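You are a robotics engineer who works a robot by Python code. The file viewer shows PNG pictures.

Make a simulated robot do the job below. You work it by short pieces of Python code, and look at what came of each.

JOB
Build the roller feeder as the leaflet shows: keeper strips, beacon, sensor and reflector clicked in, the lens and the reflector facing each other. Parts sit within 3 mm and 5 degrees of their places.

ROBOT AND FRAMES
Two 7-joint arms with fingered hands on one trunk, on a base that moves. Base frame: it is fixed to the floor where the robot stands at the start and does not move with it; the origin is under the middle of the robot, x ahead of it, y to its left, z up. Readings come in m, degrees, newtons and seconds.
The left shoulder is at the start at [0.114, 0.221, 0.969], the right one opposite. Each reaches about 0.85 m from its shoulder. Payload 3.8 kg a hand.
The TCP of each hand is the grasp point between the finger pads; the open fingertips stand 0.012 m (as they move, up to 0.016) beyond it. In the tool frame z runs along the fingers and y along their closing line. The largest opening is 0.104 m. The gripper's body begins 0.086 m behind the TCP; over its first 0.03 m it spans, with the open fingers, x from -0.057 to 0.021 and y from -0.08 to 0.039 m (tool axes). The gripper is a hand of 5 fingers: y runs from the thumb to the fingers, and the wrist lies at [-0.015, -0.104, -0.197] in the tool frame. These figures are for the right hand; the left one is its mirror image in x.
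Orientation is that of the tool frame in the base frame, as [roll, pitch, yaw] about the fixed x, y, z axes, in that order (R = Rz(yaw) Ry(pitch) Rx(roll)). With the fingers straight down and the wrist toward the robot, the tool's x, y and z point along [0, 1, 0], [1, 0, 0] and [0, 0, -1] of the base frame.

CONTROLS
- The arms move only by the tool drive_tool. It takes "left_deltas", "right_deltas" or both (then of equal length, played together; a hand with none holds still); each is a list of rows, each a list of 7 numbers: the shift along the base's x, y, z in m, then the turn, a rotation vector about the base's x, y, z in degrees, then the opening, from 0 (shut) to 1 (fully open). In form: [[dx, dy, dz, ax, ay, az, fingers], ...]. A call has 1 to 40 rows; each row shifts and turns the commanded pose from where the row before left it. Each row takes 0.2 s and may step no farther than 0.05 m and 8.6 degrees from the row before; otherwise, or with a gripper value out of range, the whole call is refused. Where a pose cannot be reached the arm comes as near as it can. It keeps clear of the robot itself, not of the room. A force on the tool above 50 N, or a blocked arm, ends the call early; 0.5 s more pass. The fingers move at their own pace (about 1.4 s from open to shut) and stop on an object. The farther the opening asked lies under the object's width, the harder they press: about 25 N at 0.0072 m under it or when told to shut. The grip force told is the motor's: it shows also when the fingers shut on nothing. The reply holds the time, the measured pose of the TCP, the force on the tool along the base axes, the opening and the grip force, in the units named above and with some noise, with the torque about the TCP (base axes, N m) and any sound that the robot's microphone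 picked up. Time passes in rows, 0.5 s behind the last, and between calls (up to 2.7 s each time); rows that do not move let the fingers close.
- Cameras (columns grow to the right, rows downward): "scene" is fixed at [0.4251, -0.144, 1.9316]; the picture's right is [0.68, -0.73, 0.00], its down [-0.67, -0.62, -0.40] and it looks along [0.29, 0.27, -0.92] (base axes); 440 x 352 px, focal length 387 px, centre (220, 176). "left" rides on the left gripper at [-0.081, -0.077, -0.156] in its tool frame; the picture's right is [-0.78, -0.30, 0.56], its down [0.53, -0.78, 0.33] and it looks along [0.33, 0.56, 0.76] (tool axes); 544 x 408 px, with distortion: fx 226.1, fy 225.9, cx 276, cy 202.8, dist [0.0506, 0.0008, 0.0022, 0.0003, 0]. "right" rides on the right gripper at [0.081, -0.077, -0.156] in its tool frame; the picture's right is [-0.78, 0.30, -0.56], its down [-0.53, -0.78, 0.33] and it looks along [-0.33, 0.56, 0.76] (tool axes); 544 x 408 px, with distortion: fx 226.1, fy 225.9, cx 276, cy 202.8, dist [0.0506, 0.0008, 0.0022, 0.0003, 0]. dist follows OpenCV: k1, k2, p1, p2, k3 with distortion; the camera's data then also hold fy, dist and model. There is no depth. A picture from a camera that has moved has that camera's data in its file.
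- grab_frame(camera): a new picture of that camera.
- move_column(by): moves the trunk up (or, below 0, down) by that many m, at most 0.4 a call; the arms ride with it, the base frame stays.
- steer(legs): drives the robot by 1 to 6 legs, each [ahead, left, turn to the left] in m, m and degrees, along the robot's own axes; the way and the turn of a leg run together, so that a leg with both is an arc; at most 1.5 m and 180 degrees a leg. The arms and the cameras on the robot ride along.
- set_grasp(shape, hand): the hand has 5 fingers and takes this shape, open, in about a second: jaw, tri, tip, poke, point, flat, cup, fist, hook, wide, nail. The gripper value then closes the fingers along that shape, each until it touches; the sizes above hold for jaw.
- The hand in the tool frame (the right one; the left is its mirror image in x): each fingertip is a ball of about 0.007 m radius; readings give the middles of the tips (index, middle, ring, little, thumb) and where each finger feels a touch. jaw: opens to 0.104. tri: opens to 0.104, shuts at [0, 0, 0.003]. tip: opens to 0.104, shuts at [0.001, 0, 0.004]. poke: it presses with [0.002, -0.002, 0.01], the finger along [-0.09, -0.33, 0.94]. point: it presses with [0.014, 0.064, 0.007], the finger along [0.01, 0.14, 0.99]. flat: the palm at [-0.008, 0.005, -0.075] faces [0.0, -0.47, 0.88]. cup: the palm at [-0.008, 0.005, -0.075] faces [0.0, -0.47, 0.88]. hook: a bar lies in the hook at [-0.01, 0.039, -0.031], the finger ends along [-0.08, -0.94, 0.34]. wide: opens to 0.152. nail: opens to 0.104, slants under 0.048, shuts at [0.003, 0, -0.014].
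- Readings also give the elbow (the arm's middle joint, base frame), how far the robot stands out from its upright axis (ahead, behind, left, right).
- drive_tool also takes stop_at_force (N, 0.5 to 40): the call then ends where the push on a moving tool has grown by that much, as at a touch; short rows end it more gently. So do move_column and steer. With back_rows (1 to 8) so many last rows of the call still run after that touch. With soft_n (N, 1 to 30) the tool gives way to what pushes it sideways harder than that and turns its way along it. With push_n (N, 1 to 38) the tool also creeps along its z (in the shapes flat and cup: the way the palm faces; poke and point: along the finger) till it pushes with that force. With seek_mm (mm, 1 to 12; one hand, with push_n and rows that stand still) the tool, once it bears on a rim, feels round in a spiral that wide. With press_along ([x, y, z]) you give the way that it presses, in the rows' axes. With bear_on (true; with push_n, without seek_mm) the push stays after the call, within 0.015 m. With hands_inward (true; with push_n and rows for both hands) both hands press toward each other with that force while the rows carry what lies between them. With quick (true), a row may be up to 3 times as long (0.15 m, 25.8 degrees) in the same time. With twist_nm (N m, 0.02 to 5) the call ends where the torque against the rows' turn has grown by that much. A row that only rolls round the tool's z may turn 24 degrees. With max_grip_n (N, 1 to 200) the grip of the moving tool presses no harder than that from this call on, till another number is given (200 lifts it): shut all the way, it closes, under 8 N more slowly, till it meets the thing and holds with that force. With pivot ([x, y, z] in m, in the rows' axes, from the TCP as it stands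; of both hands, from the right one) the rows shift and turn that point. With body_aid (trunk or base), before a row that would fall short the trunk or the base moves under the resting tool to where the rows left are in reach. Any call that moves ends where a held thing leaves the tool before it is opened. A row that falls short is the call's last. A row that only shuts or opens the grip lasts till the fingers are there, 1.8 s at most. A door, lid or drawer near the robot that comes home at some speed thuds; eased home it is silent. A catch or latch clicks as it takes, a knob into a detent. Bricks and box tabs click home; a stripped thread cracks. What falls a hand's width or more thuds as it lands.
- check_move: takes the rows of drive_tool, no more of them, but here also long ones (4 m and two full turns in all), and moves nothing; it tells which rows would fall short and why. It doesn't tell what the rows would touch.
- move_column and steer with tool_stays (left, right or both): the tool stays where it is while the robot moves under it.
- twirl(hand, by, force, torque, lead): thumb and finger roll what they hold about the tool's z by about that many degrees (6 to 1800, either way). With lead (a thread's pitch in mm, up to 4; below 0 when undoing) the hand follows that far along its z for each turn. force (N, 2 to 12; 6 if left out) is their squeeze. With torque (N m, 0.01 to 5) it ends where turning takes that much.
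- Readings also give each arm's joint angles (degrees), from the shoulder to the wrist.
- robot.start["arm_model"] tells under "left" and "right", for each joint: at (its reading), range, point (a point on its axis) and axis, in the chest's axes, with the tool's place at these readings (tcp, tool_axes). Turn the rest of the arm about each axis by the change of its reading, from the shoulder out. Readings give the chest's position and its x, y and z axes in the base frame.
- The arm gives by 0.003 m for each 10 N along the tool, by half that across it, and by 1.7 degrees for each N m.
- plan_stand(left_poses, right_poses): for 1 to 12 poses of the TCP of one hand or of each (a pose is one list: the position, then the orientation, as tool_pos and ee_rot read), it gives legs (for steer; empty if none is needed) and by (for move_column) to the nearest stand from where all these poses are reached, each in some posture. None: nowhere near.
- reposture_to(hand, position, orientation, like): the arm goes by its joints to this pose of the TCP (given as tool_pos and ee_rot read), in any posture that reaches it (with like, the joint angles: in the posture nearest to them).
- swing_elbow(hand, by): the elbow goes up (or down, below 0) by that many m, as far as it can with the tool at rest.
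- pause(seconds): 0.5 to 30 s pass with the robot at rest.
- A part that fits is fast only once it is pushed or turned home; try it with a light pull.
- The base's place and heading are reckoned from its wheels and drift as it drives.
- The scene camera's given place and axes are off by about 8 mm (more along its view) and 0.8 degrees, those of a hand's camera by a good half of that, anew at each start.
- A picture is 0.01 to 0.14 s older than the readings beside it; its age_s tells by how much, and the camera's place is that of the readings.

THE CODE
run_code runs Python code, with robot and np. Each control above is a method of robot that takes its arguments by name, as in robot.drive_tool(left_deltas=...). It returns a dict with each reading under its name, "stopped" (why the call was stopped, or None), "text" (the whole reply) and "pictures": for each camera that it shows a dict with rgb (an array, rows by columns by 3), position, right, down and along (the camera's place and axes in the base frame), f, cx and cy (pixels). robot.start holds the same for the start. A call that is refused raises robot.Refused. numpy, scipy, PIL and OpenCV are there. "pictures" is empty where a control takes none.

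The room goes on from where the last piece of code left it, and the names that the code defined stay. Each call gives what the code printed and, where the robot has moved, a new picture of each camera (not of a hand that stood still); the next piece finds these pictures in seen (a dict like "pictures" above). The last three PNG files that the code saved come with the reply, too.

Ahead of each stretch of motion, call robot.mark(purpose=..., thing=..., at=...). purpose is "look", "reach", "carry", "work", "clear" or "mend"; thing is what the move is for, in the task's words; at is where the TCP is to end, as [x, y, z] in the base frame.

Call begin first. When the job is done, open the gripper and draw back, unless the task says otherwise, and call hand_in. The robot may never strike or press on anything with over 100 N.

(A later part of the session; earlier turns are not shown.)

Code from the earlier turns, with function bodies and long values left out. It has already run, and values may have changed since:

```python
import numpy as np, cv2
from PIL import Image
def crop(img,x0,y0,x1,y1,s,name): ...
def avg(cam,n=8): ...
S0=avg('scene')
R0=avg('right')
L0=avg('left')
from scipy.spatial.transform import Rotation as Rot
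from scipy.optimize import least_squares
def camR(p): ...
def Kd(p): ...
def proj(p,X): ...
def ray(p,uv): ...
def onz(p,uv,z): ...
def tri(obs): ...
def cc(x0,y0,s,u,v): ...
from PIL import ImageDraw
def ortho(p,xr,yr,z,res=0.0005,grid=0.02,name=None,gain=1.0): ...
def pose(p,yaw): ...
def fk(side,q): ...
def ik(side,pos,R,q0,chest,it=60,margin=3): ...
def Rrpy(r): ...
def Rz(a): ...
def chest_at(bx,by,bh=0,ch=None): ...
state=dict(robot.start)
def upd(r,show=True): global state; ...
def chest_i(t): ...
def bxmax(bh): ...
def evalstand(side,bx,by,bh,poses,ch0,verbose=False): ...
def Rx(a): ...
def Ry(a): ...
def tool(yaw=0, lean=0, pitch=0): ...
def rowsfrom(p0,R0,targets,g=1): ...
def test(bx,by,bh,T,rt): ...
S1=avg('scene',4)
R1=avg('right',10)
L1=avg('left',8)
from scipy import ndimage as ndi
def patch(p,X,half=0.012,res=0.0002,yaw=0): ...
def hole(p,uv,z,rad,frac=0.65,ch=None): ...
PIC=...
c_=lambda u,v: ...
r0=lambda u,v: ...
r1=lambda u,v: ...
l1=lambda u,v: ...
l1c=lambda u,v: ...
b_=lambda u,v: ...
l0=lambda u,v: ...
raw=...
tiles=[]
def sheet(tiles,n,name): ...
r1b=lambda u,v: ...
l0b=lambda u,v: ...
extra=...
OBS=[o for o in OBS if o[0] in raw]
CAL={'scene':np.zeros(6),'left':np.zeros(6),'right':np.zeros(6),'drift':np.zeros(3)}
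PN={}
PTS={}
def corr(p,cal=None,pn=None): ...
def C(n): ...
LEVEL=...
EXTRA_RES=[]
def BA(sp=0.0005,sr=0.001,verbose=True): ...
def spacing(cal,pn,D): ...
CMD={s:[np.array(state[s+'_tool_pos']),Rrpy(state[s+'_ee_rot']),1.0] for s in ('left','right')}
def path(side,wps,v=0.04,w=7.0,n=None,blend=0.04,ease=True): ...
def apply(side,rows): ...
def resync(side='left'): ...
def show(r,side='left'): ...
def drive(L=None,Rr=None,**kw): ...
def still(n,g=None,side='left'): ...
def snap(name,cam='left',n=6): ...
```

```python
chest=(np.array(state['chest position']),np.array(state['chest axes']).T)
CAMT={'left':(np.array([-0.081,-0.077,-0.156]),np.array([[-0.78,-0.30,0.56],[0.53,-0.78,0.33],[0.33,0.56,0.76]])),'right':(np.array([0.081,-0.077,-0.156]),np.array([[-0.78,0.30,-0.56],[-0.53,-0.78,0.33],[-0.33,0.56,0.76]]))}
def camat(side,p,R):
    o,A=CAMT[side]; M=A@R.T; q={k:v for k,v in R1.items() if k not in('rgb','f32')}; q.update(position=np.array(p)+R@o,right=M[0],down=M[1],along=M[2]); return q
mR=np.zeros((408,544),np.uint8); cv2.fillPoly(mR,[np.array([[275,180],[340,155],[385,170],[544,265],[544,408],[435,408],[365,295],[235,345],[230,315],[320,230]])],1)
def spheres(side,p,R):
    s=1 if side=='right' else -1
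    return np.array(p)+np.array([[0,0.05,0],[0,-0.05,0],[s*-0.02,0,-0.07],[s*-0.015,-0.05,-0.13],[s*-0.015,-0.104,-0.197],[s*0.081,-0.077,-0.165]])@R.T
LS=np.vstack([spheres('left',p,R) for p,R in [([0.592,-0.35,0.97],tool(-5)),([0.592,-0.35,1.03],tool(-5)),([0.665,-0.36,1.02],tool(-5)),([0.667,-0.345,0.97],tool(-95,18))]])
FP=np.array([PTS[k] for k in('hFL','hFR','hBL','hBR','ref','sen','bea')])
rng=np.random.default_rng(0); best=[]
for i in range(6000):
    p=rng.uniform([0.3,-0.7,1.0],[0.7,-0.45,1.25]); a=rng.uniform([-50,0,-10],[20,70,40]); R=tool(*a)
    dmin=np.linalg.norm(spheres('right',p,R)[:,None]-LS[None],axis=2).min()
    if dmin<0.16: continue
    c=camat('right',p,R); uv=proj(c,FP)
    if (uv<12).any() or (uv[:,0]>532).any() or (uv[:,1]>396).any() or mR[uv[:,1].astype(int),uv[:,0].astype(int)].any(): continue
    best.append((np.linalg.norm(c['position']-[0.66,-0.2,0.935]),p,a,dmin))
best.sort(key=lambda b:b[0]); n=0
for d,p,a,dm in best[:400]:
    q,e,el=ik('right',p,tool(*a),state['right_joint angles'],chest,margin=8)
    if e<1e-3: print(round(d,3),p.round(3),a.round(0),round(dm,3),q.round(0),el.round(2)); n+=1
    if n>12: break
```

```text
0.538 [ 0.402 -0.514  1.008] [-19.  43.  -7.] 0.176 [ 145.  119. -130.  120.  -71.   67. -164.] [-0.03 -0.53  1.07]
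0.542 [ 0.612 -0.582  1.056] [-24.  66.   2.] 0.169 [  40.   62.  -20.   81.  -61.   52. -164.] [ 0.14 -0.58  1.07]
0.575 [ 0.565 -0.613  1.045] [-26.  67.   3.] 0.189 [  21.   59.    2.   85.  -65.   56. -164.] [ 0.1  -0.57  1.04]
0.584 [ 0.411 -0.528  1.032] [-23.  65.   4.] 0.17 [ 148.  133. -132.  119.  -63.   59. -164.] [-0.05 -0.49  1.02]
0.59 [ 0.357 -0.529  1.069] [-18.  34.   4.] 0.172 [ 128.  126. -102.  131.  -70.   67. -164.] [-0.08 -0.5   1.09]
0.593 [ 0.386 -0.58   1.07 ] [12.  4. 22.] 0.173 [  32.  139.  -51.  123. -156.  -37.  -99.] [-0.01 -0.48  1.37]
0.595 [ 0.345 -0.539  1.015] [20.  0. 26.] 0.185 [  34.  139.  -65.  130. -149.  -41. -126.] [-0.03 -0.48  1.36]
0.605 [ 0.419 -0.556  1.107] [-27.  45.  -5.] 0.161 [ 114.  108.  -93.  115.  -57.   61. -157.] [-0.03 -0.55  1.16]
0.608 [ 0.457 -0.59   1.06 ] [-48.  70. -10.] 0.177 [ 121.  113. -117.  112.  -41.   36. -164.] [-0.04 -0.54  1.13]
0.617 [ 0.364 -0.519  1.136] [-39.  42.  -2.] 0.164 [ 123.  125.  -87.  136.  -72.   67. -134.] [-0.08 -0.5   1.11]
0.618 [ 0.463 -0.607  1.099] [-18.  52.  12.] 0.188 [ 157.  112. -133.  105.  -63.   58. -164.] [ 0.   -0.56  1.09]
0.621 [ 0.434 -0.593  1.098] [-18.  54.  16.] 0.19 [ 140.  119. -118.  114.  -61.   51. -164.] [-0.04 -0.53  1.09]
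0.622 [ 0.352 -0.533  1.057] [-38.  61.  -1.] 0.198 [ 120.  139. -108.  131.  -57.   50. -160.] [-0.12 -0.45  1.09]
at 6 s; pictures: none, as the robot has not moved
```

```python
RT=tool(3.2-90,18)
L=path('left',[([0.81,0.25,1.03],RT,0.45)],v=0.035,w=6)
for p,a in [([0.47,-0.60,1.10],(-35,48,0)),([0.50,-0.60,1.10],(-35,55,0)),([0.45,-0.60,1.12],(-40,45,0))]:
    Rr=path('right',[(p,tool(*a),1)],n=len(L))
    print(len(L),robot.check_move(left_deltas=L,right_deltas=Rr)['text']); print(proj(camat('right',p,tool(*a)),FP).round(0).tolist())
L2=rowsfrom(CMD['left'][0],CMD['left'][1],[([0.81,0.25,1.03],RT),([0.82,0.27,0.90],RT),([0.82,0.315,0.90],RT),([0.8,0.2,1.03],RT),([0.67,-0.2,1.0],tool(-95.5,18)),([0.667,-0.345,0.98],tool(-95.5,18)),([0.667,-0.345,0.93],tool(-95.5,18))])
Rr=rowsfrom(CMD['right'][0],CMD['right'][1],[([0.47,-0.60,1.10],tool(-35,48,0))]*7)
print(robot.check_move(left_deltas=L2,right_deltas=Rr)['text'])
```

```text
14 every row is in reach
left fingertips at the last pose, as now bent (base frame): [[0.806, 0.193, 1.027], [0.823, 0.193, 1.031], [0.838, 0.193, 1.04], [0.846, 0.196, 1.063], [0.805, 0.31, 1.029]]
right fingertips at the last pose, as now bent (base frame): [[0.52, -0.626, 1.103], [0.515, -0.635, 1.09], [0.507, -0.647, 1.08], [0.491, -0.666, 1.081], [0.422, -0.563, 1.099]]
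[[-37.0, 329.0], [118.0, 281.0], [2.0, 271.0], [131.0, 233.0], [134.0, 289.0], [150.0, 219.0], [-7.0, 266.0]]
14 every row is in reach
left fingertips at the last pose, as now bent (base frame): [[0.806, 0.193, 1.027], [0.823, 0.193, 1.031], [0.838, 0.193, 1.04], [0.846, 0.196, 1.063], [0.805, 0.31, 1.029]]
right fingertips at the last pose, as now bent (base frame): [[0.55, -0.626, 1.104], [0.546, -0.634, 1.089], [0.538, -0.645, 1.078], [0.523, -0.663, 1.076], [0.452, -0.563, 1.099]]
[[5.0, 358.0], [139.0, 307.0], [40.0, 299.0], [152.0, 256.0], [154.0, 316.0], [168.0, 242.0], [33.0, 294.0]]
14 every row is in reach
left fingertips at the last pose, as now bent (base frame): [[0.806, 0.193, 1.027], [0.823, 0.193, 1.031], [0.838, 0.193, 1.04], [0.846, 0.196, 1.063], [0.805, 0.31, 1.029]]
right fingertips at the last pose, as now bent (base frame): [[0.498, -0.63, 1.123], [0.492, -0.639, 1.11], [0.482, -0.651, 1.101], [0.465, -0.668, 1.104], [0.405, -0.559, 1.119]]
[[-71.0, 351.0], [107.0, 286.0], [-30.0, 287.0], [116.0, 238.0], [125.0, 293.0], [135.0, 224.0], [-42.0, 282.0]]
every row is in reach
left fingertips at the last pose, as now bent (base frame): [[0.655, -0.401, 0.927], [0.671, -0.404, 0.931], [0.686, -0.406, 0.94], [0.695, -0.404, 0.963], [0.672, -0.285, 0.929]]
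right fingertips at the last pose, as now bent (base frame): [[0.52, -0.626, 1.103], [0.515, -0.635, 1.09], [0.507, -0.647, 1.08], [0.491, -0.666, 1.082], [0.422, -0.563, 1.099]]
at 6 s; pictures: scene
```

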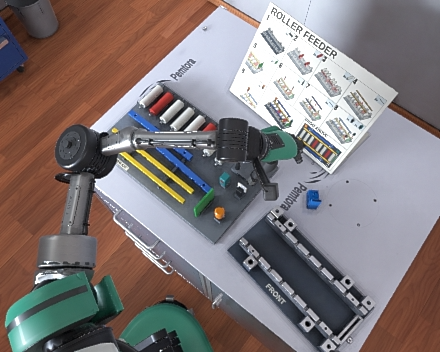

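```python
robot.mark(purpose='reach',thing='red roller',at=[0.81,0.26,1.01])
r=upd(robot.set_grasp(shape='tri',hand='left'),False); print(r['left_fingertips'],r['left_width'],r['left_tool_pos'])
L=path('left',[([0.812,0.262,1.01],RT,0.45)],v=0.035,w=6)
Rr=path('right',[([0.52,-0.61,1.10],tool(-34,57,0),1)],n=len(L))
print(robot.check_move(left_deltas=L,right_deltas=Rr)['text'][:200])
r=drive(L,Rr); print(r['text'])
snap('L2'); snap('R2','right',10)
```

```text
[[-0.0077, 0.0578, 0.0025], [0.0091, 0.0591, 0.0041], [0.0247, -0.0079, -0.0509], [0.0368, -0.0091, -0.0564], [0.0002, -0.0586, 0.0015]] 0.1022 [0.7536, -0.0033, 1.1656]
every row is in reach
left fingertips at the last pose, as now bent (base frame): [[0.807, 0.205, 1.006], [0.823, 0.205, 1.01], [0.818, 0.272, 1.067], [0.827, 0.273, 1.077], [0.808, 0.322, 1.009]]
rig
t 10.0 stop None pos [0.81, 0.2633, 1.0104] [179.8, -17.9, 3.2] err mm [-2.   1.3  0.4] [-0.2  0.1 -0.1] F [-0.1, 0.3, -0.6] T [0.0, -0.01, 0.0] w 0.0441 gf 0.1 q [85.0, 84.0, -72.0, 68.0, 122.0, -76.0, -92.0] elb [0.4293, 0.3602, 1.1765] base [0.1569, -0.0843, -20.0]
   {"left joints allow a turn about the tool's z of": [90.0, -60.0], "right joints allow a turn about the tool's z of": [130.0, 0.0]}
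t 10.0 stop None pos [0.5184, -0.6077, 1.1003] [179.7, -56.8, 56.3] err mm [-1.6  2.3  0.3] [-0.3 -0.   0. ] F [-0.3, 0.7, -0.1] T [-0.01, 0.0, 0.02] w 0.1034 gf 0.1 q [102.0, 96.0, -92.0, 101.0, -48.0, 40.0, -160.0] elb [0.0225, -0.5789, 1.1781] base [0.1569, -0.0843, -20.0]
   {"left joints allow a turn about the tool's z of": [90.0, -60.0], "right joints allow a turn about the tool's z of": [130.0, 0.0]}
clock: 10.0
left_tool_pos: [0.81, 0.2633, 1.0104]
left_ee_rot: [179.8, -17.9, 3.2]
left_wrist_force: [-0.1, 0.3, -0.6]
left_wrist_torque: [0.0, -0.01, 0.0]
left_width: 0.0441
left_grasp_force: 0.1
left_shape: tri
left_fingertips: [[-0.0082, 0.0285, 0.0031], [0.0083, 0.0288, 0.0045], [0.0252, -0.0073, -0.056], [0.0374, -0.0086, -0.0615], [-0.0002, -0.029, 0.0033]]
left_joint angles: [84.7, 83.8, -72.1, 68.3, 122.4, -75.8, -91.8]
left_elbow: [0.4293, 0.3602, 1.1765]
right_tool_pos: [0.5184, -0.6077, 1.1003]
right_ee_rot: [179.7, -56.8, 56.3]
right_wrist_force: [-0.3, 0.7, -0.1]
right_wrist_torque: [-0.01, 0.0, 0.02]
right_width: 0.1034
right_grasp_force: 0.1
right_shape: jaw
right_fingertips: [[0.0058, 0.0582, 0.0028], [-0.0115, 0.0588, 0.0046], [-0.0273, 0.0586, -0.0001], [-0.0427, 0.0563, -0.0191], [-0.0004, -0.0589, 0.0026]]
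right_joint angles: [101.6, 95.5, -92.0, 100.8, -48.0, 40.2, -159.5]
right_elbow: [0.0225, -0.5789, 1.1781]
left joints allow a turn about the tool's z of: [90.0, -60.0]
right joints allow a turn about the tool's z of: [130.0, 0.0]
trunk travel left (down, up): [-0.253, 0.203]
robot x, y, heading: [0.1569, -0.0843, -20.0]
stands out: [0.586, 0.357, 0.686, 0.576]
chest position: [0.1626, -0.0843, 1.1809]
chest axes: [[0.9343, -0.3392, -0.1094], [0.3413, 0.94, 0.0], [0.1029, -0.0373, 0.994]]
at 10 s; pictures: scene, right, left
```

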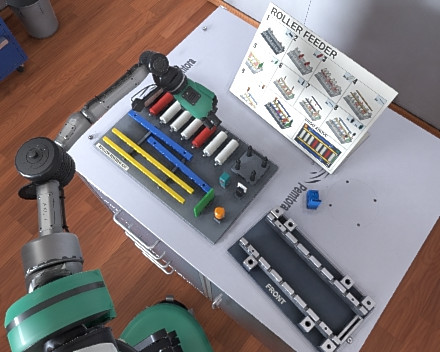

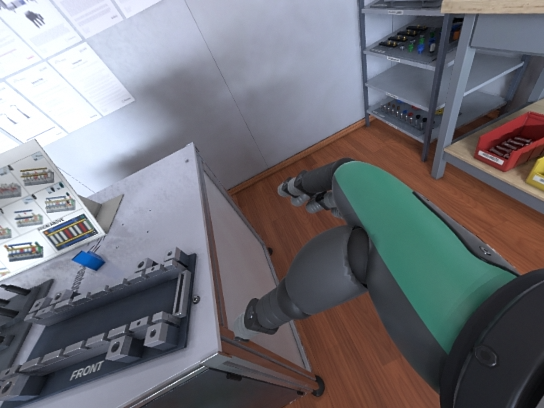

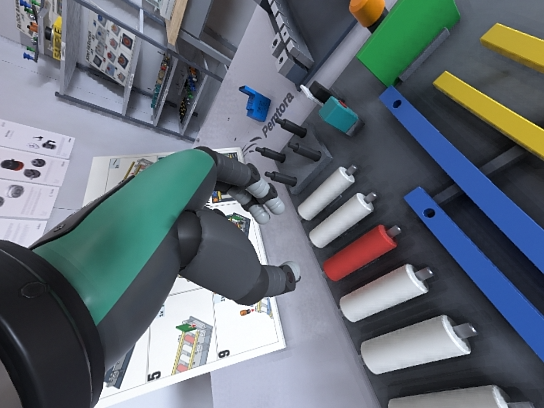

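```python
def addholes(pn,names,sig=0.25,name='a.png',tol=4):
    p=C(pn); tiles=[]; global OBS
    OBS=[o for o in OBS if not(o[1]==pn and o[0] in names)]
    for k in names:
        rad=raw[k][1]; uv=proj(p,PTS[k])[0]
        if not(4<uv[0]<540 and 4<uv[1]<404): continue
        u,d,vis=hole(p,uv,PTS[k][2],rad,ch=2 if 'rail' in k else None)
        print(k,round(d*1000,1),(u-uv).round(1),((onz(p,[u],PTS[k][2])[0]-PTS[k])*1000).round(1))
        if np.abs(u-uv).max()<tol: OBS.append([k,pn,u,sig])
        t=cv2.resize(np.clip(vis,0,255).astype(np.uint8),(160,160)); cv2.putText(t,k+' '+pn,(2,12),0,0.4,(255,255,0)); tiles.append(t)
    if name and tiles: sheet(tiles,8,name)
def view(p,box,s,name=None,pts=None,lines=None,gain=1.0):
    x0,y0,x1,y1=[int(v) for v in box]; x0=max(x0,0);y0=max(y0,0);x1=min(x1,p['rgb'].shape[1]);y1=min(y1,p['rgb'].shape[0])
    im=p['rgb'][y0:y1,x0:x1]; im=(255*(im/255.)**(1/gain)).astype(np.uint8)
    I=Image.fromarray(im).resize(((x1-x0)*s,(y1-y0)*s),Image.BICUBIC); d=ImageDraw.Draw(I); f=lambda uv:((uv[0]-x0+.5)*s-.5,(uv[1]-y0+.5)*s-.5)
    for P_,col in (pts or []):
        for uv in np.atleast_2d(P_):
            a,b=f(uv); d.ellipse([a-1.5,b-1.5,a+1.5,b+1.5],fill=col)
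    for P_,col in (lines or []): d.line([f(uv) for uv in P_],fill=col)
    if name: I.save(name)
    return I
addholes('L2',['railA_R','railB_R'])
addholes('R2',['pFR','ref','pBR','sen','hFR','hBR','pFL'],name='a.png',sig=0.4)
p=C('L2'); view(p,(230,0,430,200),7,'b.png',pts=[(proj(p,np.array(list(PTS.values()))),(255,0,0))])
view(p,(220,140,490,400),5,'c.png')
```

```text
railA_R 8.5 [ 4.2 -4.3] [-5.1 -0.5  0. ]
railB_R 8.3 [ 5.5 -3.6] [-5.1 -0.5  0. ]
pFR 13.8 [3.6 2.9] [-7.3 -8.6  0. ]
ref 9.7 [3.2 3.1] [-7.2 -6.8  0. ]
pBR 10.1 [1.9 1.6] [-6.7 -5.7  0. ]
sen 9.4 [-0.4  0.6] [-1.2  0.7  0. ]
hFR 5.8 [ 0.6 -1.3] [ 1.8 -0.7  0. ]
hBR 7.3 [ 0.1 -0.7] [ 1.7  0.1 -0. ]
at 10 s; pictures: a.png, b.png, c.png
```

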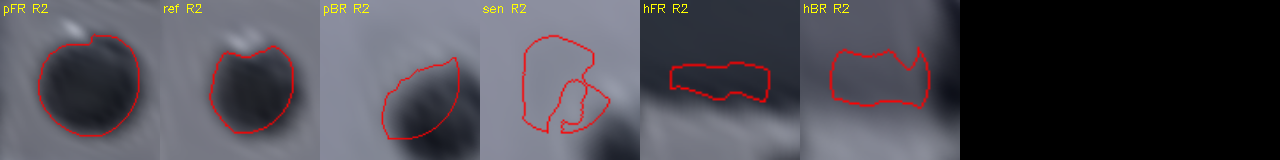

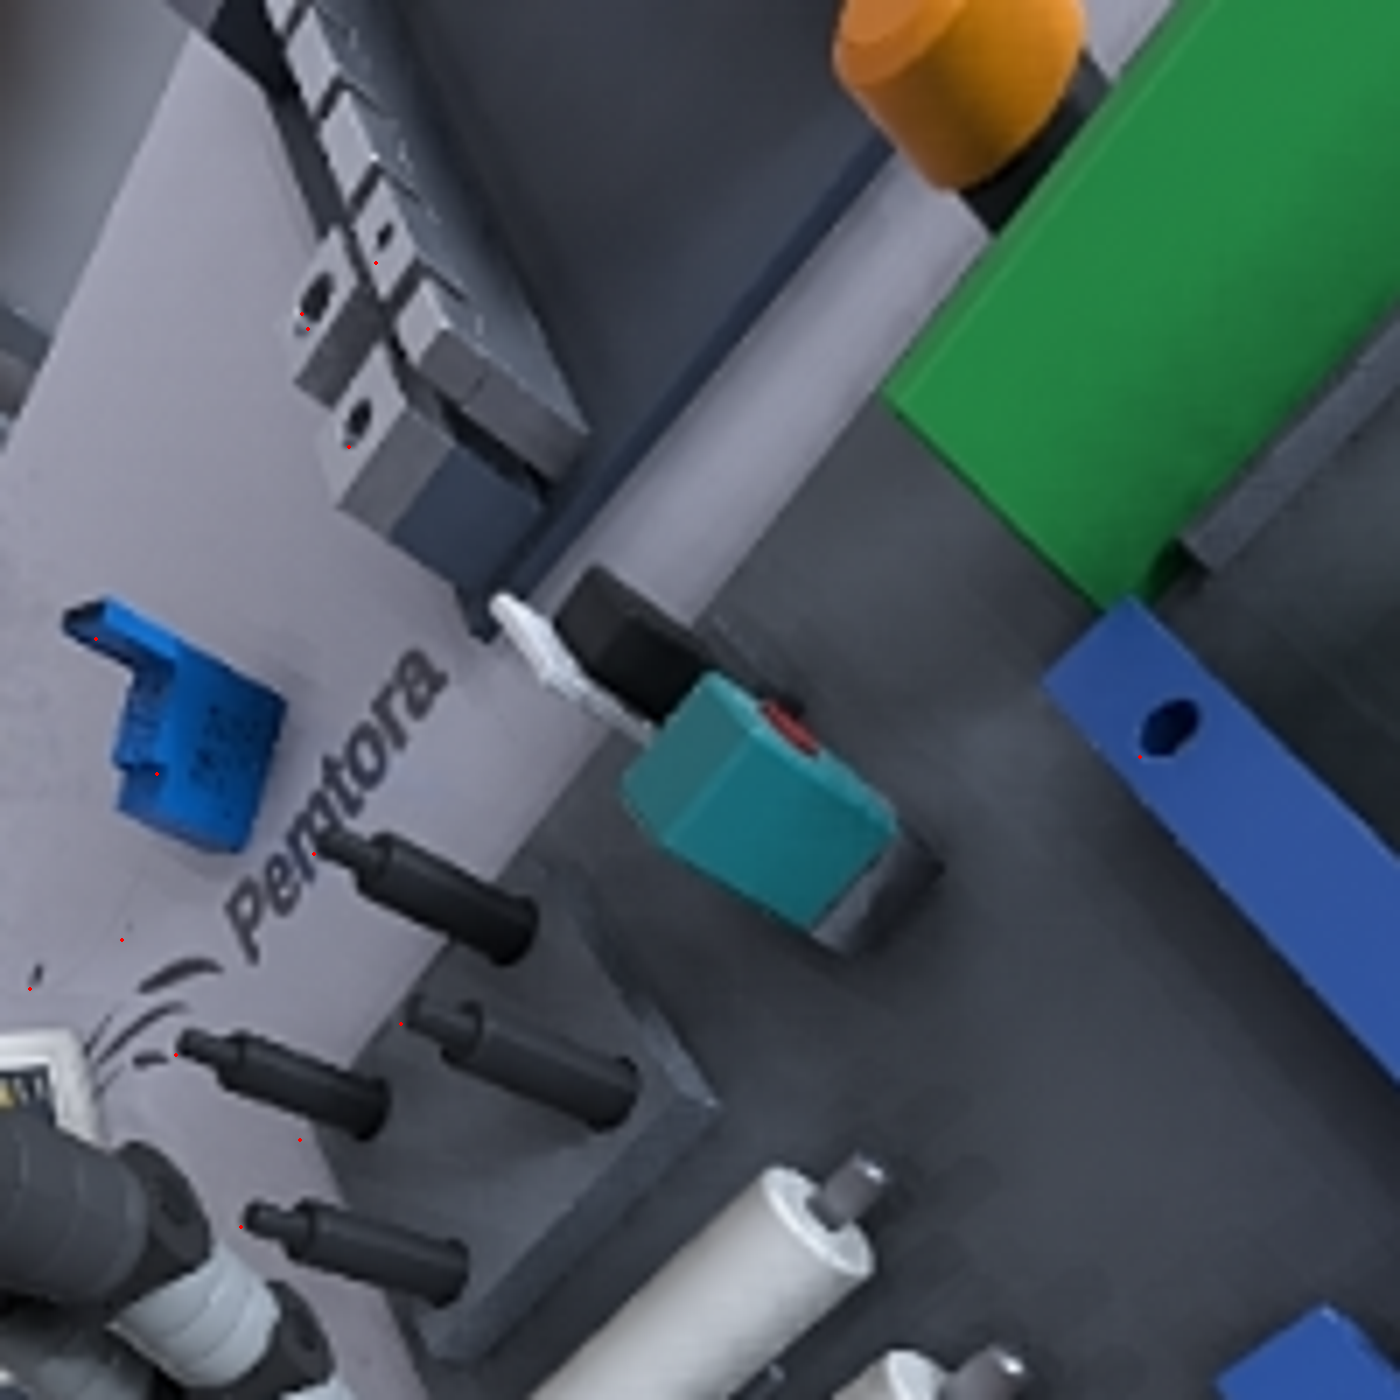

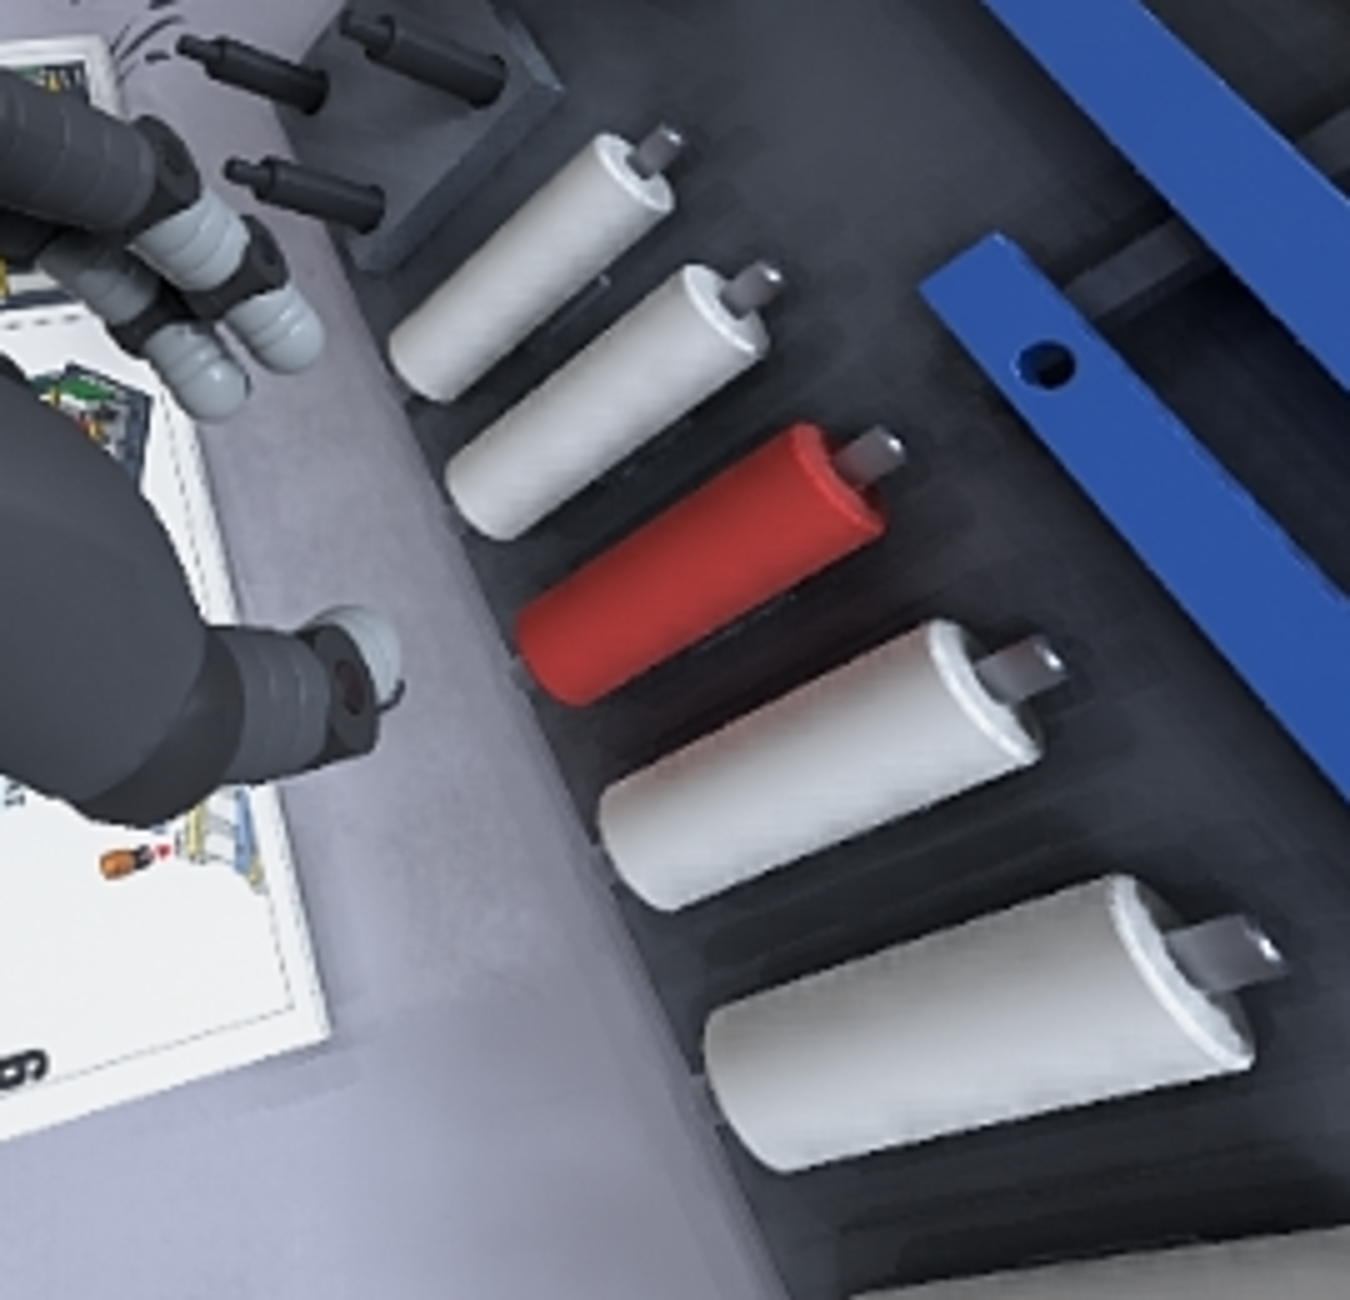

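```python
OBS=[o for o in OBS if o[1] not in('L2','R2')]
l2=lambda u,v:cc(230,0,7,u,v)
def addman(pn,d,sig=0.3,refine=True):
    tiles=[]
    for k,uv in d.items():
        if refine and k in raw:
            u,dd,vis=hole(C(pn),uv,PTS[k][2],raw[k][1],ch=2 if 'rail' in k else None); t=cv2.resize(np.clip(vis,0,255).astype(np.uint8),(160,160)); cv2.putText(t,k+' '+pn,(2,12),0,0.4,(255,255,0)); tiles.append(t); print(k,round(dd*1000,1),(u-uv).round(1))
            OBS.append([k,pn,u,sig])
        else: OBS.append([k,pn,np.array(uv,float),0.6 if k not in raw else sig])
    return tiles
t=addman('L2',{'railA_R':l2(1170,728),'railB_R':cc(220,140,5,1047,364),'bea':l2(359,421),'pBL':l2(317,297),'hBL':l2(385,235),'dA':l2(37,974),'spotA':l2(127,927),'post_FR':l2(325,841),'post_BR':l2(187,1042),'post_FL':l2(417,1010),'post_BL':l2(255,1216)})
sheet(t,8,'a.png')
view(C('R2'),(0,230,220,408),7,'b.png')
for o in OBS:
    if o[0].startswith('post_'): o[3]=0.9
```

```text
railA_R 8.5 [-0.  -0.1]
railB_R 8.3 [0.1 0.2]
bea 10.4 [-0.2  0.1]
pBL 12.9 [-0.   0.1]
hBL 6.5 [-0.1  0.1]
at 10 s; pictures: a.png, b.png
```

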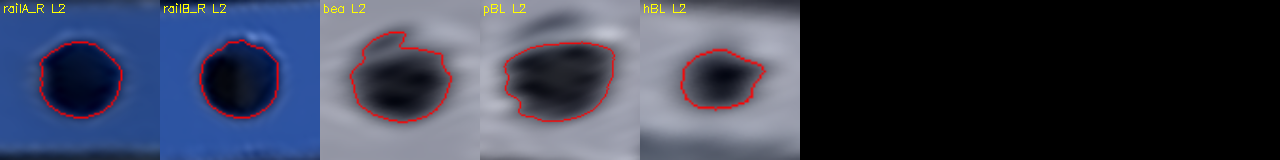

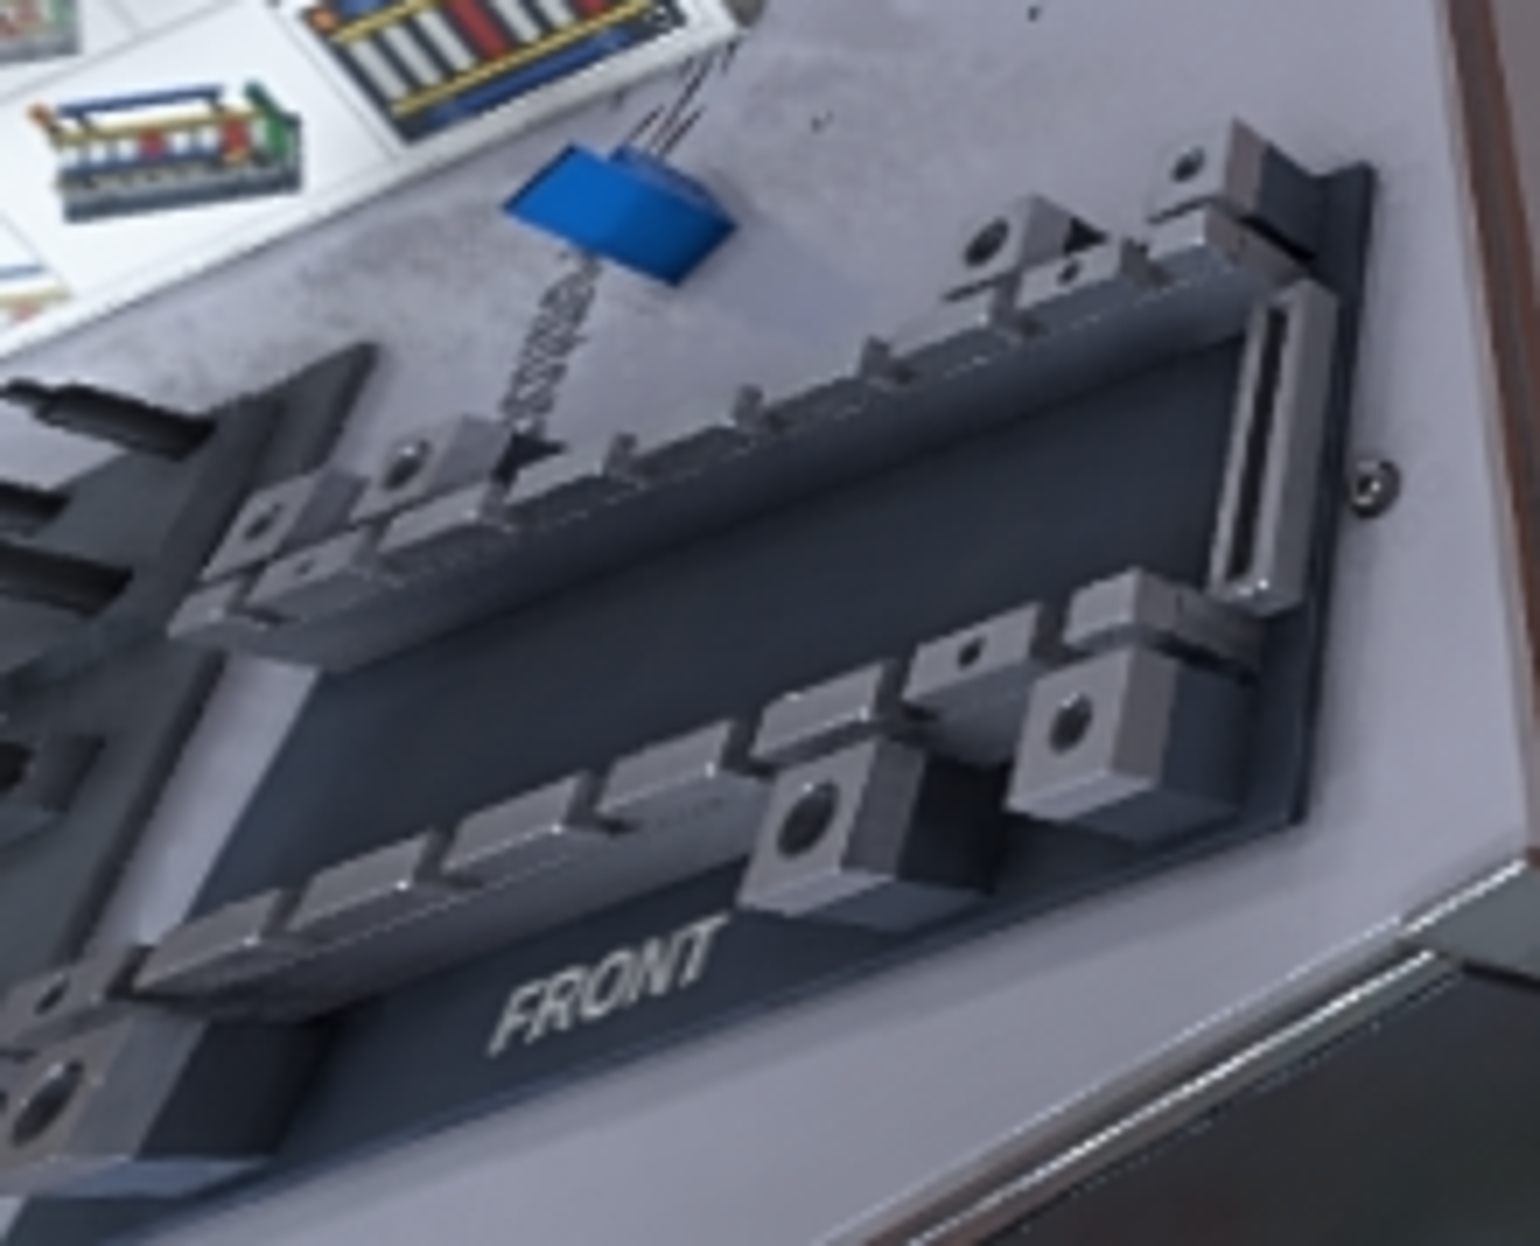

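```python
r2=lambda u,v:cc(0,230,7,u,v)
addman('R2',{'pFR':r2(807,818),'ref':r2(1071,724),'hFR':r2(971,654),'hBR':r2(1072,271),'pBR':r2(988,243),'sen':r2(1187,164),'pBL':r2(403,467),'bea':r2(262,525),'hBL':r2(305,567),'hFL':r2(52,999),'pFL':r2(46,1107),'dB':r2(1036,12),'dC':r2(821,123)},0.35,refine=False)
# camera-in-tool from readings
def camtool(n):
    p=PIC[n]; s=p['state']; k=p['kind']; R=Rrpy(s[k+'_ee_rot']); return R.T@(p['position']-np.array(s[k+'_tool_pos'])),camR(p)@R
for n in ('L2','R2'): print(n,*camtool(n))
CT={k:dict(position=CAMT[k][0],f=226.1,fy=225.9,cx=276.,cy=202.8,dist=L1['dist'],kind=k) for k in CAMT}
A=camtool('L2')[1]; CT['left'].update(right=A[0],down=A[1],along=A[2])
A=camtool('R2')[1]; CT['right'].update(right=A[0],down=A[1],along=A[2])
TIPOBS=[([-0.0082,0.0285,0.0031],cc(220,140,5,290,338)),([0.0083,0.0288,0.0045],cc(220,140,5,212,385))]
print(proj(corr(CT['left']),[t[0] for t in TIPOBS]),[t[1] for t in TIPOBS])
def BA(sp=0.0006,sr=0.001,verbose=True,pts=True):
    names=sorted({o[0] for o in OBS}); pics=sorted({o[1] for o in OBS if PIC[o[1]]['kind']!='scene'})
    for k in names:
        if k not in PTS:
            oo=[(C(o[1]),o[2]) for o in OBS if o[0]==k]; PTS[k]=tri(oo)[0] if len(oo)>1 else onz(oo[0][0],[oo[0][1]],0.9)[0]
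    ck=list(CAL); sz=[len(CAL[k]) for k in ck]; off=np.r_[0,np.cumsum(sz)]; nc=off[-1]
    x0=np.r_[np.concatenate([CAL[k] for k in ck]),np.concatenate([PN.get(n,np.zeros(6)) for n in pics]),np.concatenate([PTS[k] for k in names])]
    byp={}
    for o in OBS: byp.setdefault(o[1],[]).append(o)
    byp={n:([names.index(o[0]) for o in v],np.array([o[2] for o in v]),np.array([o[3] for o in v])) for n,v in byp.items()}
    def un(x):
        cal={k:x[off[i]:off[i+1]] for i,k in enumerate(ck)}; pn={n:x[nc+6*i:nc+6+6*i] for i,n in enumerate(pics)}
        return cal,pn,x[nc+6*len(pics):].reshape(-1,3)
    def res(x):
        cal,pn,X=un(x); r=[]
        for n,(ix,uv,s) in byp.items(): r.append(((proj(corr(PIC[n],cal,pn.get(n)),X[ix])-uv)/s[:,None]).ravel())
        r+=[cal['scene']/np.r_[.006,.006,.012,[.01]*3],cal['left']/np.r_[[.003]*3,[.006]*3],cal['right']/np.r_[[.003]*3,[.006]*3]]
        r+=[cal[k]/[.005,.005,.008] for k in ck if k.startswith('drift')]
        r+=[pn[n]/np.r_[[sp]*3,[sr]*3]/PIC[n].get('loose',1) for n in pics]
        D=dict(zip(names,X))
        for g in LEVEL:
            z=np.array([D[k][2] for k in g if k in D]); r.append((z-z.mean())/0.0003)
        for f in EXTRA_RES: r.append(np.atleast_1d(f(cal,pn,D)))
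        return np.concatenate(r)
    s=least_squares(res,x0,x_scale=0.001,loss='soft_l1',f_scale=2)
    cal,pn,X=un(s.x); CAL.update(cal); PN.update(pn); PTS.update(dict(zip(names,X)))
    sd=np.sqrt(np.diag(np.linalg.inv(s.jac.T@s.jac))); cs,_,Xs=un(sd)
    if verbose:
        print('cost',round(s.cost,1),'n',len(s.fun)-len(s.x))
        for k in cal: print(k,cal[k],'+-',cs[k])
        for n,(ix,uv,sg) in byp.items():
            e=proj(C(n),X[ix])-uv; print(n,'rms',np.sqrt((e**2).mean()).round(2),[(names[i],np.round(v,1).tolist()) for i,v in zip(ix,e) if np.abs(v).max()>0.8],np.round(pn.get(n,np.zeros(1))*1000,1))
        for k,a,b in zip(names,X,Xs):
            if pts is True or k in pts: print(k,a,(b*1000).round(1))
PIC['L1']['loose']=3;PIC['R1']['loose']=3
BA()
print(proj(corr(CT['left']),[t[0] for t in TIPOBS]),[t[1] for t in TIPOBS])
```

```text
L2 [-0.0813 -0.0766 -0.1562] [[-0.7757 -0.2979  0.5564]
 [ 0.5367 -0.7752  0.3332]
 [ 0.3321  0.5571  0.7612]]
R2 [ 0.082  -0.0766 -0.156 ] [[-0.7752  0.296  -0.5581]
 [-0.5355 -0.7766  0.3319]
 [-0.3352  0.5561  0.7605]]
[[278.5955 210.6237]
 [265.4179 220.1453]] [array([277.6, 207.2]), array([262. , 216.6])]
cost 233.8 n 170
scene [-0.0007  0.001   0.0039  0.0106 -0.0062 -0.0029] +- [0.0035 0.0039 0.0021 0.0036 0.0031 0.0026]
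left [0.0003 0.0057 0.0032 0.0011 0.0014 0.001 ] +- [0.0016 0.0017 0.0017 0.0027 0.0022 0.0024]
right [ 0.0016  0.002   0.0024  0.0034 -0.0043 -0.003 ] +- [0.0016 0.0019 0.0018 0.0022 0.002  0.0023]
drift [-0.0011 -0.0003  0.0066] +- [0.0014 0.0019 0.0017]
S rms 0.1 [] [0.]
R0 rms 0.17 [] [-0.2 -0.3 -0.1  0.6 -0.4  0. ]
L1 rms 0.24 [('post_FR', [-1.1, 0.0])] [-0.8  0.4 -1.8  1.4 -2.  -0.2]
R1 rms 0.12 [] [-0.8 -1.3 -0.3 -0.2 -1.8 -0.9]
L0 rms 0.19 [] [ 0.1  0.3  0.6 -0.2  0.8 -0.2]
S0 rms 0.17 [] [0.]
L2 rms 0.26 [] [-0.   0.1 -0.6 -0.7 -0.  -0. ]
R2 rms 7.71 [('dB', [1.4, -21.0]), ('dC', [29.3, -15.5])] [ 0.2 -0.   0.4 -0.4  0.4  0.7]
baseFL [ 0.6031 -0.0124  0.88  ] [1.4 1.5 2.9]
bea [ 0.7656 -0.0464  0.9286] [1.3 1.2 1.6]
dA [ 0.9941 -0.1356  0.8748] [1.8 1.4 1.7]
dB [ 0.9993 -0.2279  0.8749] [1.9 1.4 1.7]
dC [ 0.9069 -0.2342  0.875 ] [1.8 1.4 1.7]
dD [ 0.9008 -0.1422  0.8749] [1.7 1.3 1.7]
hBL [ 0.7385 -0.0777  0.9304] [1.4 1.3 1.5]
hBR [ 0.7142 -0.3284  0.9302] [1.7 1.3 1.5]
hFL [ 0.6389 -0.0681  0.9303] [1.4 1.4 1.5]
hFR [ 0.6144 -0.3188  0.9303] [1.6 1.4 1.5]
pBL [ 0.7605 -0.0959  0.9287] [1.4 1.3 1.5]
pBR [ 0.7414 -0.2948  0.9285] [1.6 1.3 1.5]
pFL [ 0.6134 -0.0818  0.9285] [1.4 1.4 1.5]
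pFR [ 0.5941 -0.2807  0.9286] [1.6 1.4 1.5]
post_BL [0.856  0.1295 0.9485] [1.7 1.5 1.7]
post_BR [0.8592 0.0744 0.9485] [1.6 1.5 1.7]
post_FL [0.8013 0.1263 0.9485] [1.6 1.5 1.7]
post_FR [0.8048 0.0712 0.9485] [1.5 1.5 1.7]
railA_L [0.6927 0.3598 0.9022] [1.6 1.7 1.8]
railA_R [0.6931 0.16   0.9021] [1.3 1.3 1.7]
railB_L [0.7181 0.4723 0.9022] [1.7 2.  1.8]
railB_R [0.7295 0.2722 0.9022] [1.3 1.4 1.8]
ref [ 0.5876 -0.3482  0.9285] [1.7 1.4 1.5]
sen [ 0.7349 -0.3624  0.9285] [1.8 1.3 1.5]
spotA [ 0.9404 -0.1009  0.8748] [1.6 1.4 1.7]
spotB [ 0.781  -0.2211  0.8749] [1.6 1.4 1.7]
trayBR [0.8913 0.0426 0.8789] [2.2 1.4 2.7]
trayFR [0.5927 0.0265 0.8782] [1.6 1.5 2.6]
[[276.649  207.781 ]
 [263.4296 217.5033]] [array([277.6, 207.2]), array([262. , 216.6])]
at 10 s; pictures: none, as the robot has not moved
```

```python
OBS=[o for o in OBS if not(o[1]=='R2' and o[0] in('dB','dC'))]
EXTRA_RES.append(lambda cal,pn,D:((proj(corr(CT['left'],cal),[t[0] for t in TIPOBS])-np.array([t[1] for t in TIPOBS]))/1.2).ravel())
BA(pts=['hFL','hBR','railB_R','dA'])
from scipy.spatial import ConvexHull
def cyl(r,a0,a1,ch=0.0,axis=0,n=48,c=(0,0,0)):
    t=np.linspace(0,2*np.pi,n,endpoint=False); V=[]
    for a,rr in ([(a0,r-ch),(a0+ch,r),(a1-ch,r),(a1,r-ch)] if ch else [(a0,r),(a1,r)]):
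        V.append(np.roll(np.c_[np.full(n,a),rr*np.cos(t),rr*np.sin(t)],axis,axis=1))
    return np.vstack(V)+c
def box(x0,x1,y0,y1,z0,z1,ch=0.0):
    if not ch: return np.array([[x,y,z] for x in(x0,x1) for y in(y0,y1) for z in(z0,z1)])
    return np.vstack([box(x0,x1,y0+ch,y1-ch,z0+ch,z1-ch),box(x0+ch,x1-ch,y0,y1,z0+ch,z1-ch),box(x0+ch,x1-ch,y0+ch,y1-ch,z0,z1)])
def norm_uv(p,X):
    c=(X-p['position'])@camR(p).T; return c[:,:2]/np.maximum(c[:,2:],1e-3)
def samples(p,parts,mask=None,step=1.5,extra=None,occl=None):
    out=[]; hulls=[]
    for V in parts+(occl or []):
        h=ConvexHull(norm_uv(p,V)); hulls.append(h)
    def add(k,a,b):
        V=parts[k]; uv=proj(p,V[[a,b]]); ln=np.linalg.norm(uv[1]-uv[0])
        if ln<1e-3: return
        ln=min(ln,900); m=ln/step; m=int(m)+(np.random.rand()<m-int(m))
        for t in (np.arange(m)+.5)/max(m,1): out.append((k,a,b,t))
    np.random.seed(0)
    for k in range(len(parts)):
        v=hulls[k].vertices
        for a,b in zip(v,np.roll(v,-1)): add(k,a,b)
    for e in (extra or []): add(*e)
    if not out: return np.zeros((0,4))
    S=np.array(out); X=spts(parts,S); nu=norm_uv(p,X); uv=proj(p,X); H,W=p['rgb'].shape[:2]
    ok=(uv[:,0]>4)&(uv[:,0]<W-5)&(uv[:,1]>4)&(uv[:,1]<H-5)&(np.linalg.norm(nu,axis=1)<1.6)
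    for k,h in enumerate(hulls):
        ins=(nu@h.equations[:,:2].T+h.equations[:,2]).max(1)<1.0/p['f']; ok&=~(ins&(S[:,0]!=k))
    if mask is not None: ok[ok]&=mask[uv[ok,1].round().astype(int),uv[ok,0].round().astype(int)]==0
    return S[ok]
def spts(parts,S,dt=0):
    X=np.zeros((len(S),3))
    for k,V in enumerate(parts):
        m=S[:,0]==k; t=S[m,3:4]; A=V[S[m,1].astype(int)];B=V[S[m,2].astype(int)]; X[m]=A*(1-t)+B*t
        if dt: X[m]+=dt*(B-A)/np.linalg.norm(B-A,axis=1,keepdims=True)
    return X
def edgesearch(p,uv,nrm,rad,feat=None,thr=4):
    src=p.get('f32',p['rgb']).astype(np.float32)
    src=feat(src)[...,None] if feat else src
    s=np.arange(-rad-1,rad+1.01,0.25); tg=np.c_[-nrm[:,1],nrm[:,0]]; pr=0
    for o in(-0.8,0,0.8):
        Q=(uv[:,None]+s[None,:,None]*nrm[:,None]+o*tg[:,None]).astype(np.float32); v=cv2.remap(src,Q[...,0],Q[...,1],cv2.INTER_CUBIC,borderMode=cv2.BORDER_REPLICATE); pr=pr+v.reshape(len(uv),len(s),-1)/3
    g=np.linalg.norm(pr[:,6:]-pr[:,:-6],axis=2); sm=s[3:-3]; w=g*np.exp(-0.5*(sm/(rad*1.2))**2); i=np.clip(w.argmax(1),1,len(sm)-2); a=np.arange(len(uv))
    for _ in range(3):
        i=np.clip(i+(g[a,i+1]>g[a,i])-(g[a,i-1]>g[a,i]).astype(int),1,len(sm)-2)
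    y0,y1,y2=g[a,i-1],g[a,i],g[a,i+1]; d=np.clip(0.5*(y0-y2)/np.minimum(y0-2*y1+y2,-1e-6),-1,1)
    return sm[i]+0.25*d,(y1>thr)&(i>1)&(i<len(sm)-2),y1
def edgefit(model,x0,sig,views,rads=(4,2.5,1.5,1.5),feat=None,thr=8,extra=None,name=None,zoom=5,bias=True,occl=None,gain=1.0):
    x0=np.array(x0,float); sig=np.array(sig,float); x=np.r_[x0,0.0]
    for rad in rads:
        data=[]
        for p,mask in views:
            parts=model(x[:-1]); S=samples(p,parts,mask,extra=extra,occl=occl)
            if len(S)==0: data.append((p,S,np.zeros((0,2)),np.zeros((0,2)),np.zeros(0))); continue
            uv=proj(p,spts(parts,S)); tg=proj(p,spts(parts,S,1e-4))-uv; tg/=np.linalg.norm(tg,axis=1,keepdims=True)+1e-12; nrm=np.c_[tg[:,1],-tg[:,0]]
            d,ok,gm=edgesearch(p,uv,nrm,rad,feat,thr); data.append((p,S[ok],(uv+d[:,None]*nrm)[ok],nrm[ok],np.clip(gm[ok]/40,0.3,1)))
        def res(y):
            parts=model(y[:-1]); return np.concatenate([w*(((proj(p,spts(parts,S))-m)*n).sum(1)+y[-1])/0.5 for p,S,m,n,w in data if len(S)]+[(y[:-1]-x0)/sig,[y[-1]/(0.1 if bias else 1e-4)]])
        s=least_squares(res,x,x_scale=np.r_[sig,0.1],loss='cauchy',f_scale=1.0); x=s.x
    sd=np.sqrt(np.diag(np.linalg.pinv(s.jac.T@s.jac)))
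    if name:
        ims=[]; parts=model(x[:-1])
        for p,S,m,n,w in data:
            if not len(S): continue
            uv=proj(p,spts(parts,S)); lo=uv.min(0)-12; hi=uv.max(0)+12; z=int(max(2,min(zoom,1400/len(views)/(hi[0]-lo[0]),1000/(hi[1]-lo[1]))))
            ims.append(np.array(view(p,(*lo,*hi),z,pts=[(m,(0,255,0)),(uv,(255,0,255))],gain=gain)))
        h=max(i.shape[0] for i in ims); Image.fromarray(np.hstack([np.pad(i,((0,h-i.shape[0]),(0,4),(0,0))) for i in ims])).save(name)
    r=s.fun[:-len(x)]*0.5
    return x[:-1],sd[:-1],dict(n=len(r),med=round(float(np.median(np.abs(r))),2),bias=round(float(x[-1]),2))
def place(parts,pos,R): return [V@R.T+pos for V in parts]
def rollerparts(r=0.013,L=0.084,ra=0.004,La=0.110): return [cyl(r,-L/2,L/2,0.0012),cyl(ra,-La/2,La/2,0.0006,n=24)]
def rowmodel(x,ks=(0,1,2,3,4)):
    out=[]
    for k in ks: out+=place(rollerparts(*x[5:9]),np.array(x[:3])+Rz(x[3])@[0,(k-2)*x[4],0],Rz(x[3]))
    return out
mL=np.zeros((408,544),np.uint8); cv2.fillPoly(mL,[np.array([[0,235],[30,240],[150,160],[205,142],[250,165],[290,205],[270,230],[305,262],[320,335],[300,335],[245,310],[180,280],[105,370],[95,408],[0,408]])],1)
x,sd,info=edgefit(rowmodel,[0.815,0.272,0.893,3.2,0.044,0.013,0.084,0.004,0.11],[.005,.005,.005,1,.001,.001,.003,.001,.004],[(C('L2'),mL),(C('L1'),mL),(C('L0'),mL)],name='a.png')
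print(x,sd,info); ROW=x
```

```text
cost 20.6 n 170
scene [-0.0038  0.0016  0.0038  0.0102 -0.0092 -0.0038] +- [0.0034 0.0039 0.002  0.0035 0.0031 0.0025]
left [ 0.0005  0.0064  0.0034 -0.0004  0.0007  0.0005] +- [0.0009 0.0009 0.0016 0.0026 0.0021 0.0023]
right [ 0.0011  0.0022  0.0024  0.0051 -0.0054 -0.0038] +- [0.0014 0.0017 0.0016 0.0022 0.0019 0.0023]
drift [-0.001   0.0003  0.0064] +- [0.0012 0.0017 0.0017]
S rms 0.06 [] [0.]
R0 rms 0.16 [] [-0.2 -0.2  0.1  0.6 -0.3 -0.1]
L1 rms 0.22 [('post_FR', [-1.0, -0.0])] [-1.4  0.3 -1.6  1.5 -1.1  0. ]
R1 rms 0.07 [] [-1.1 -0.7 -0.3  0.3 -1.3  0.9]
L0 rms 0.19 [] [ 0.2  0.2  0.5 -0.2  0.7 -0.1]
S0 rms 0.17 [] [0.]
L2 rms 0.22 [] [-0.1 -0.  -0.5 -0.6 -0.1  0. ]
R2 rms 0.15 [] [ 0.4  0.   0.1 -0.4  0.4  0.5]
dA [ 0.9948 -0.1368  0.8732] [1.7 1.2 1.4]
hBR [ 0.7132 -0.3286  0.9301] [1.7 1.1 1.2]
hFL [ 0.6384 -0.0681  0.9301] [1.3 1.1 1.2]
railB_R [0.7298 0.2723 0.9015] [1.2 1.1 1.3]
[0.8141 0.2718 0.894  2.9657 0.0439 0.013  0.0836 0.004  0.1064] [0.0001 0.     0.0001 0.032  0.     0.     0.0002 0.0001 0.0002] {'n': 1270, 'med': 0.08, 'bias': 0.03}
at 10 s; pictures: a.png
```

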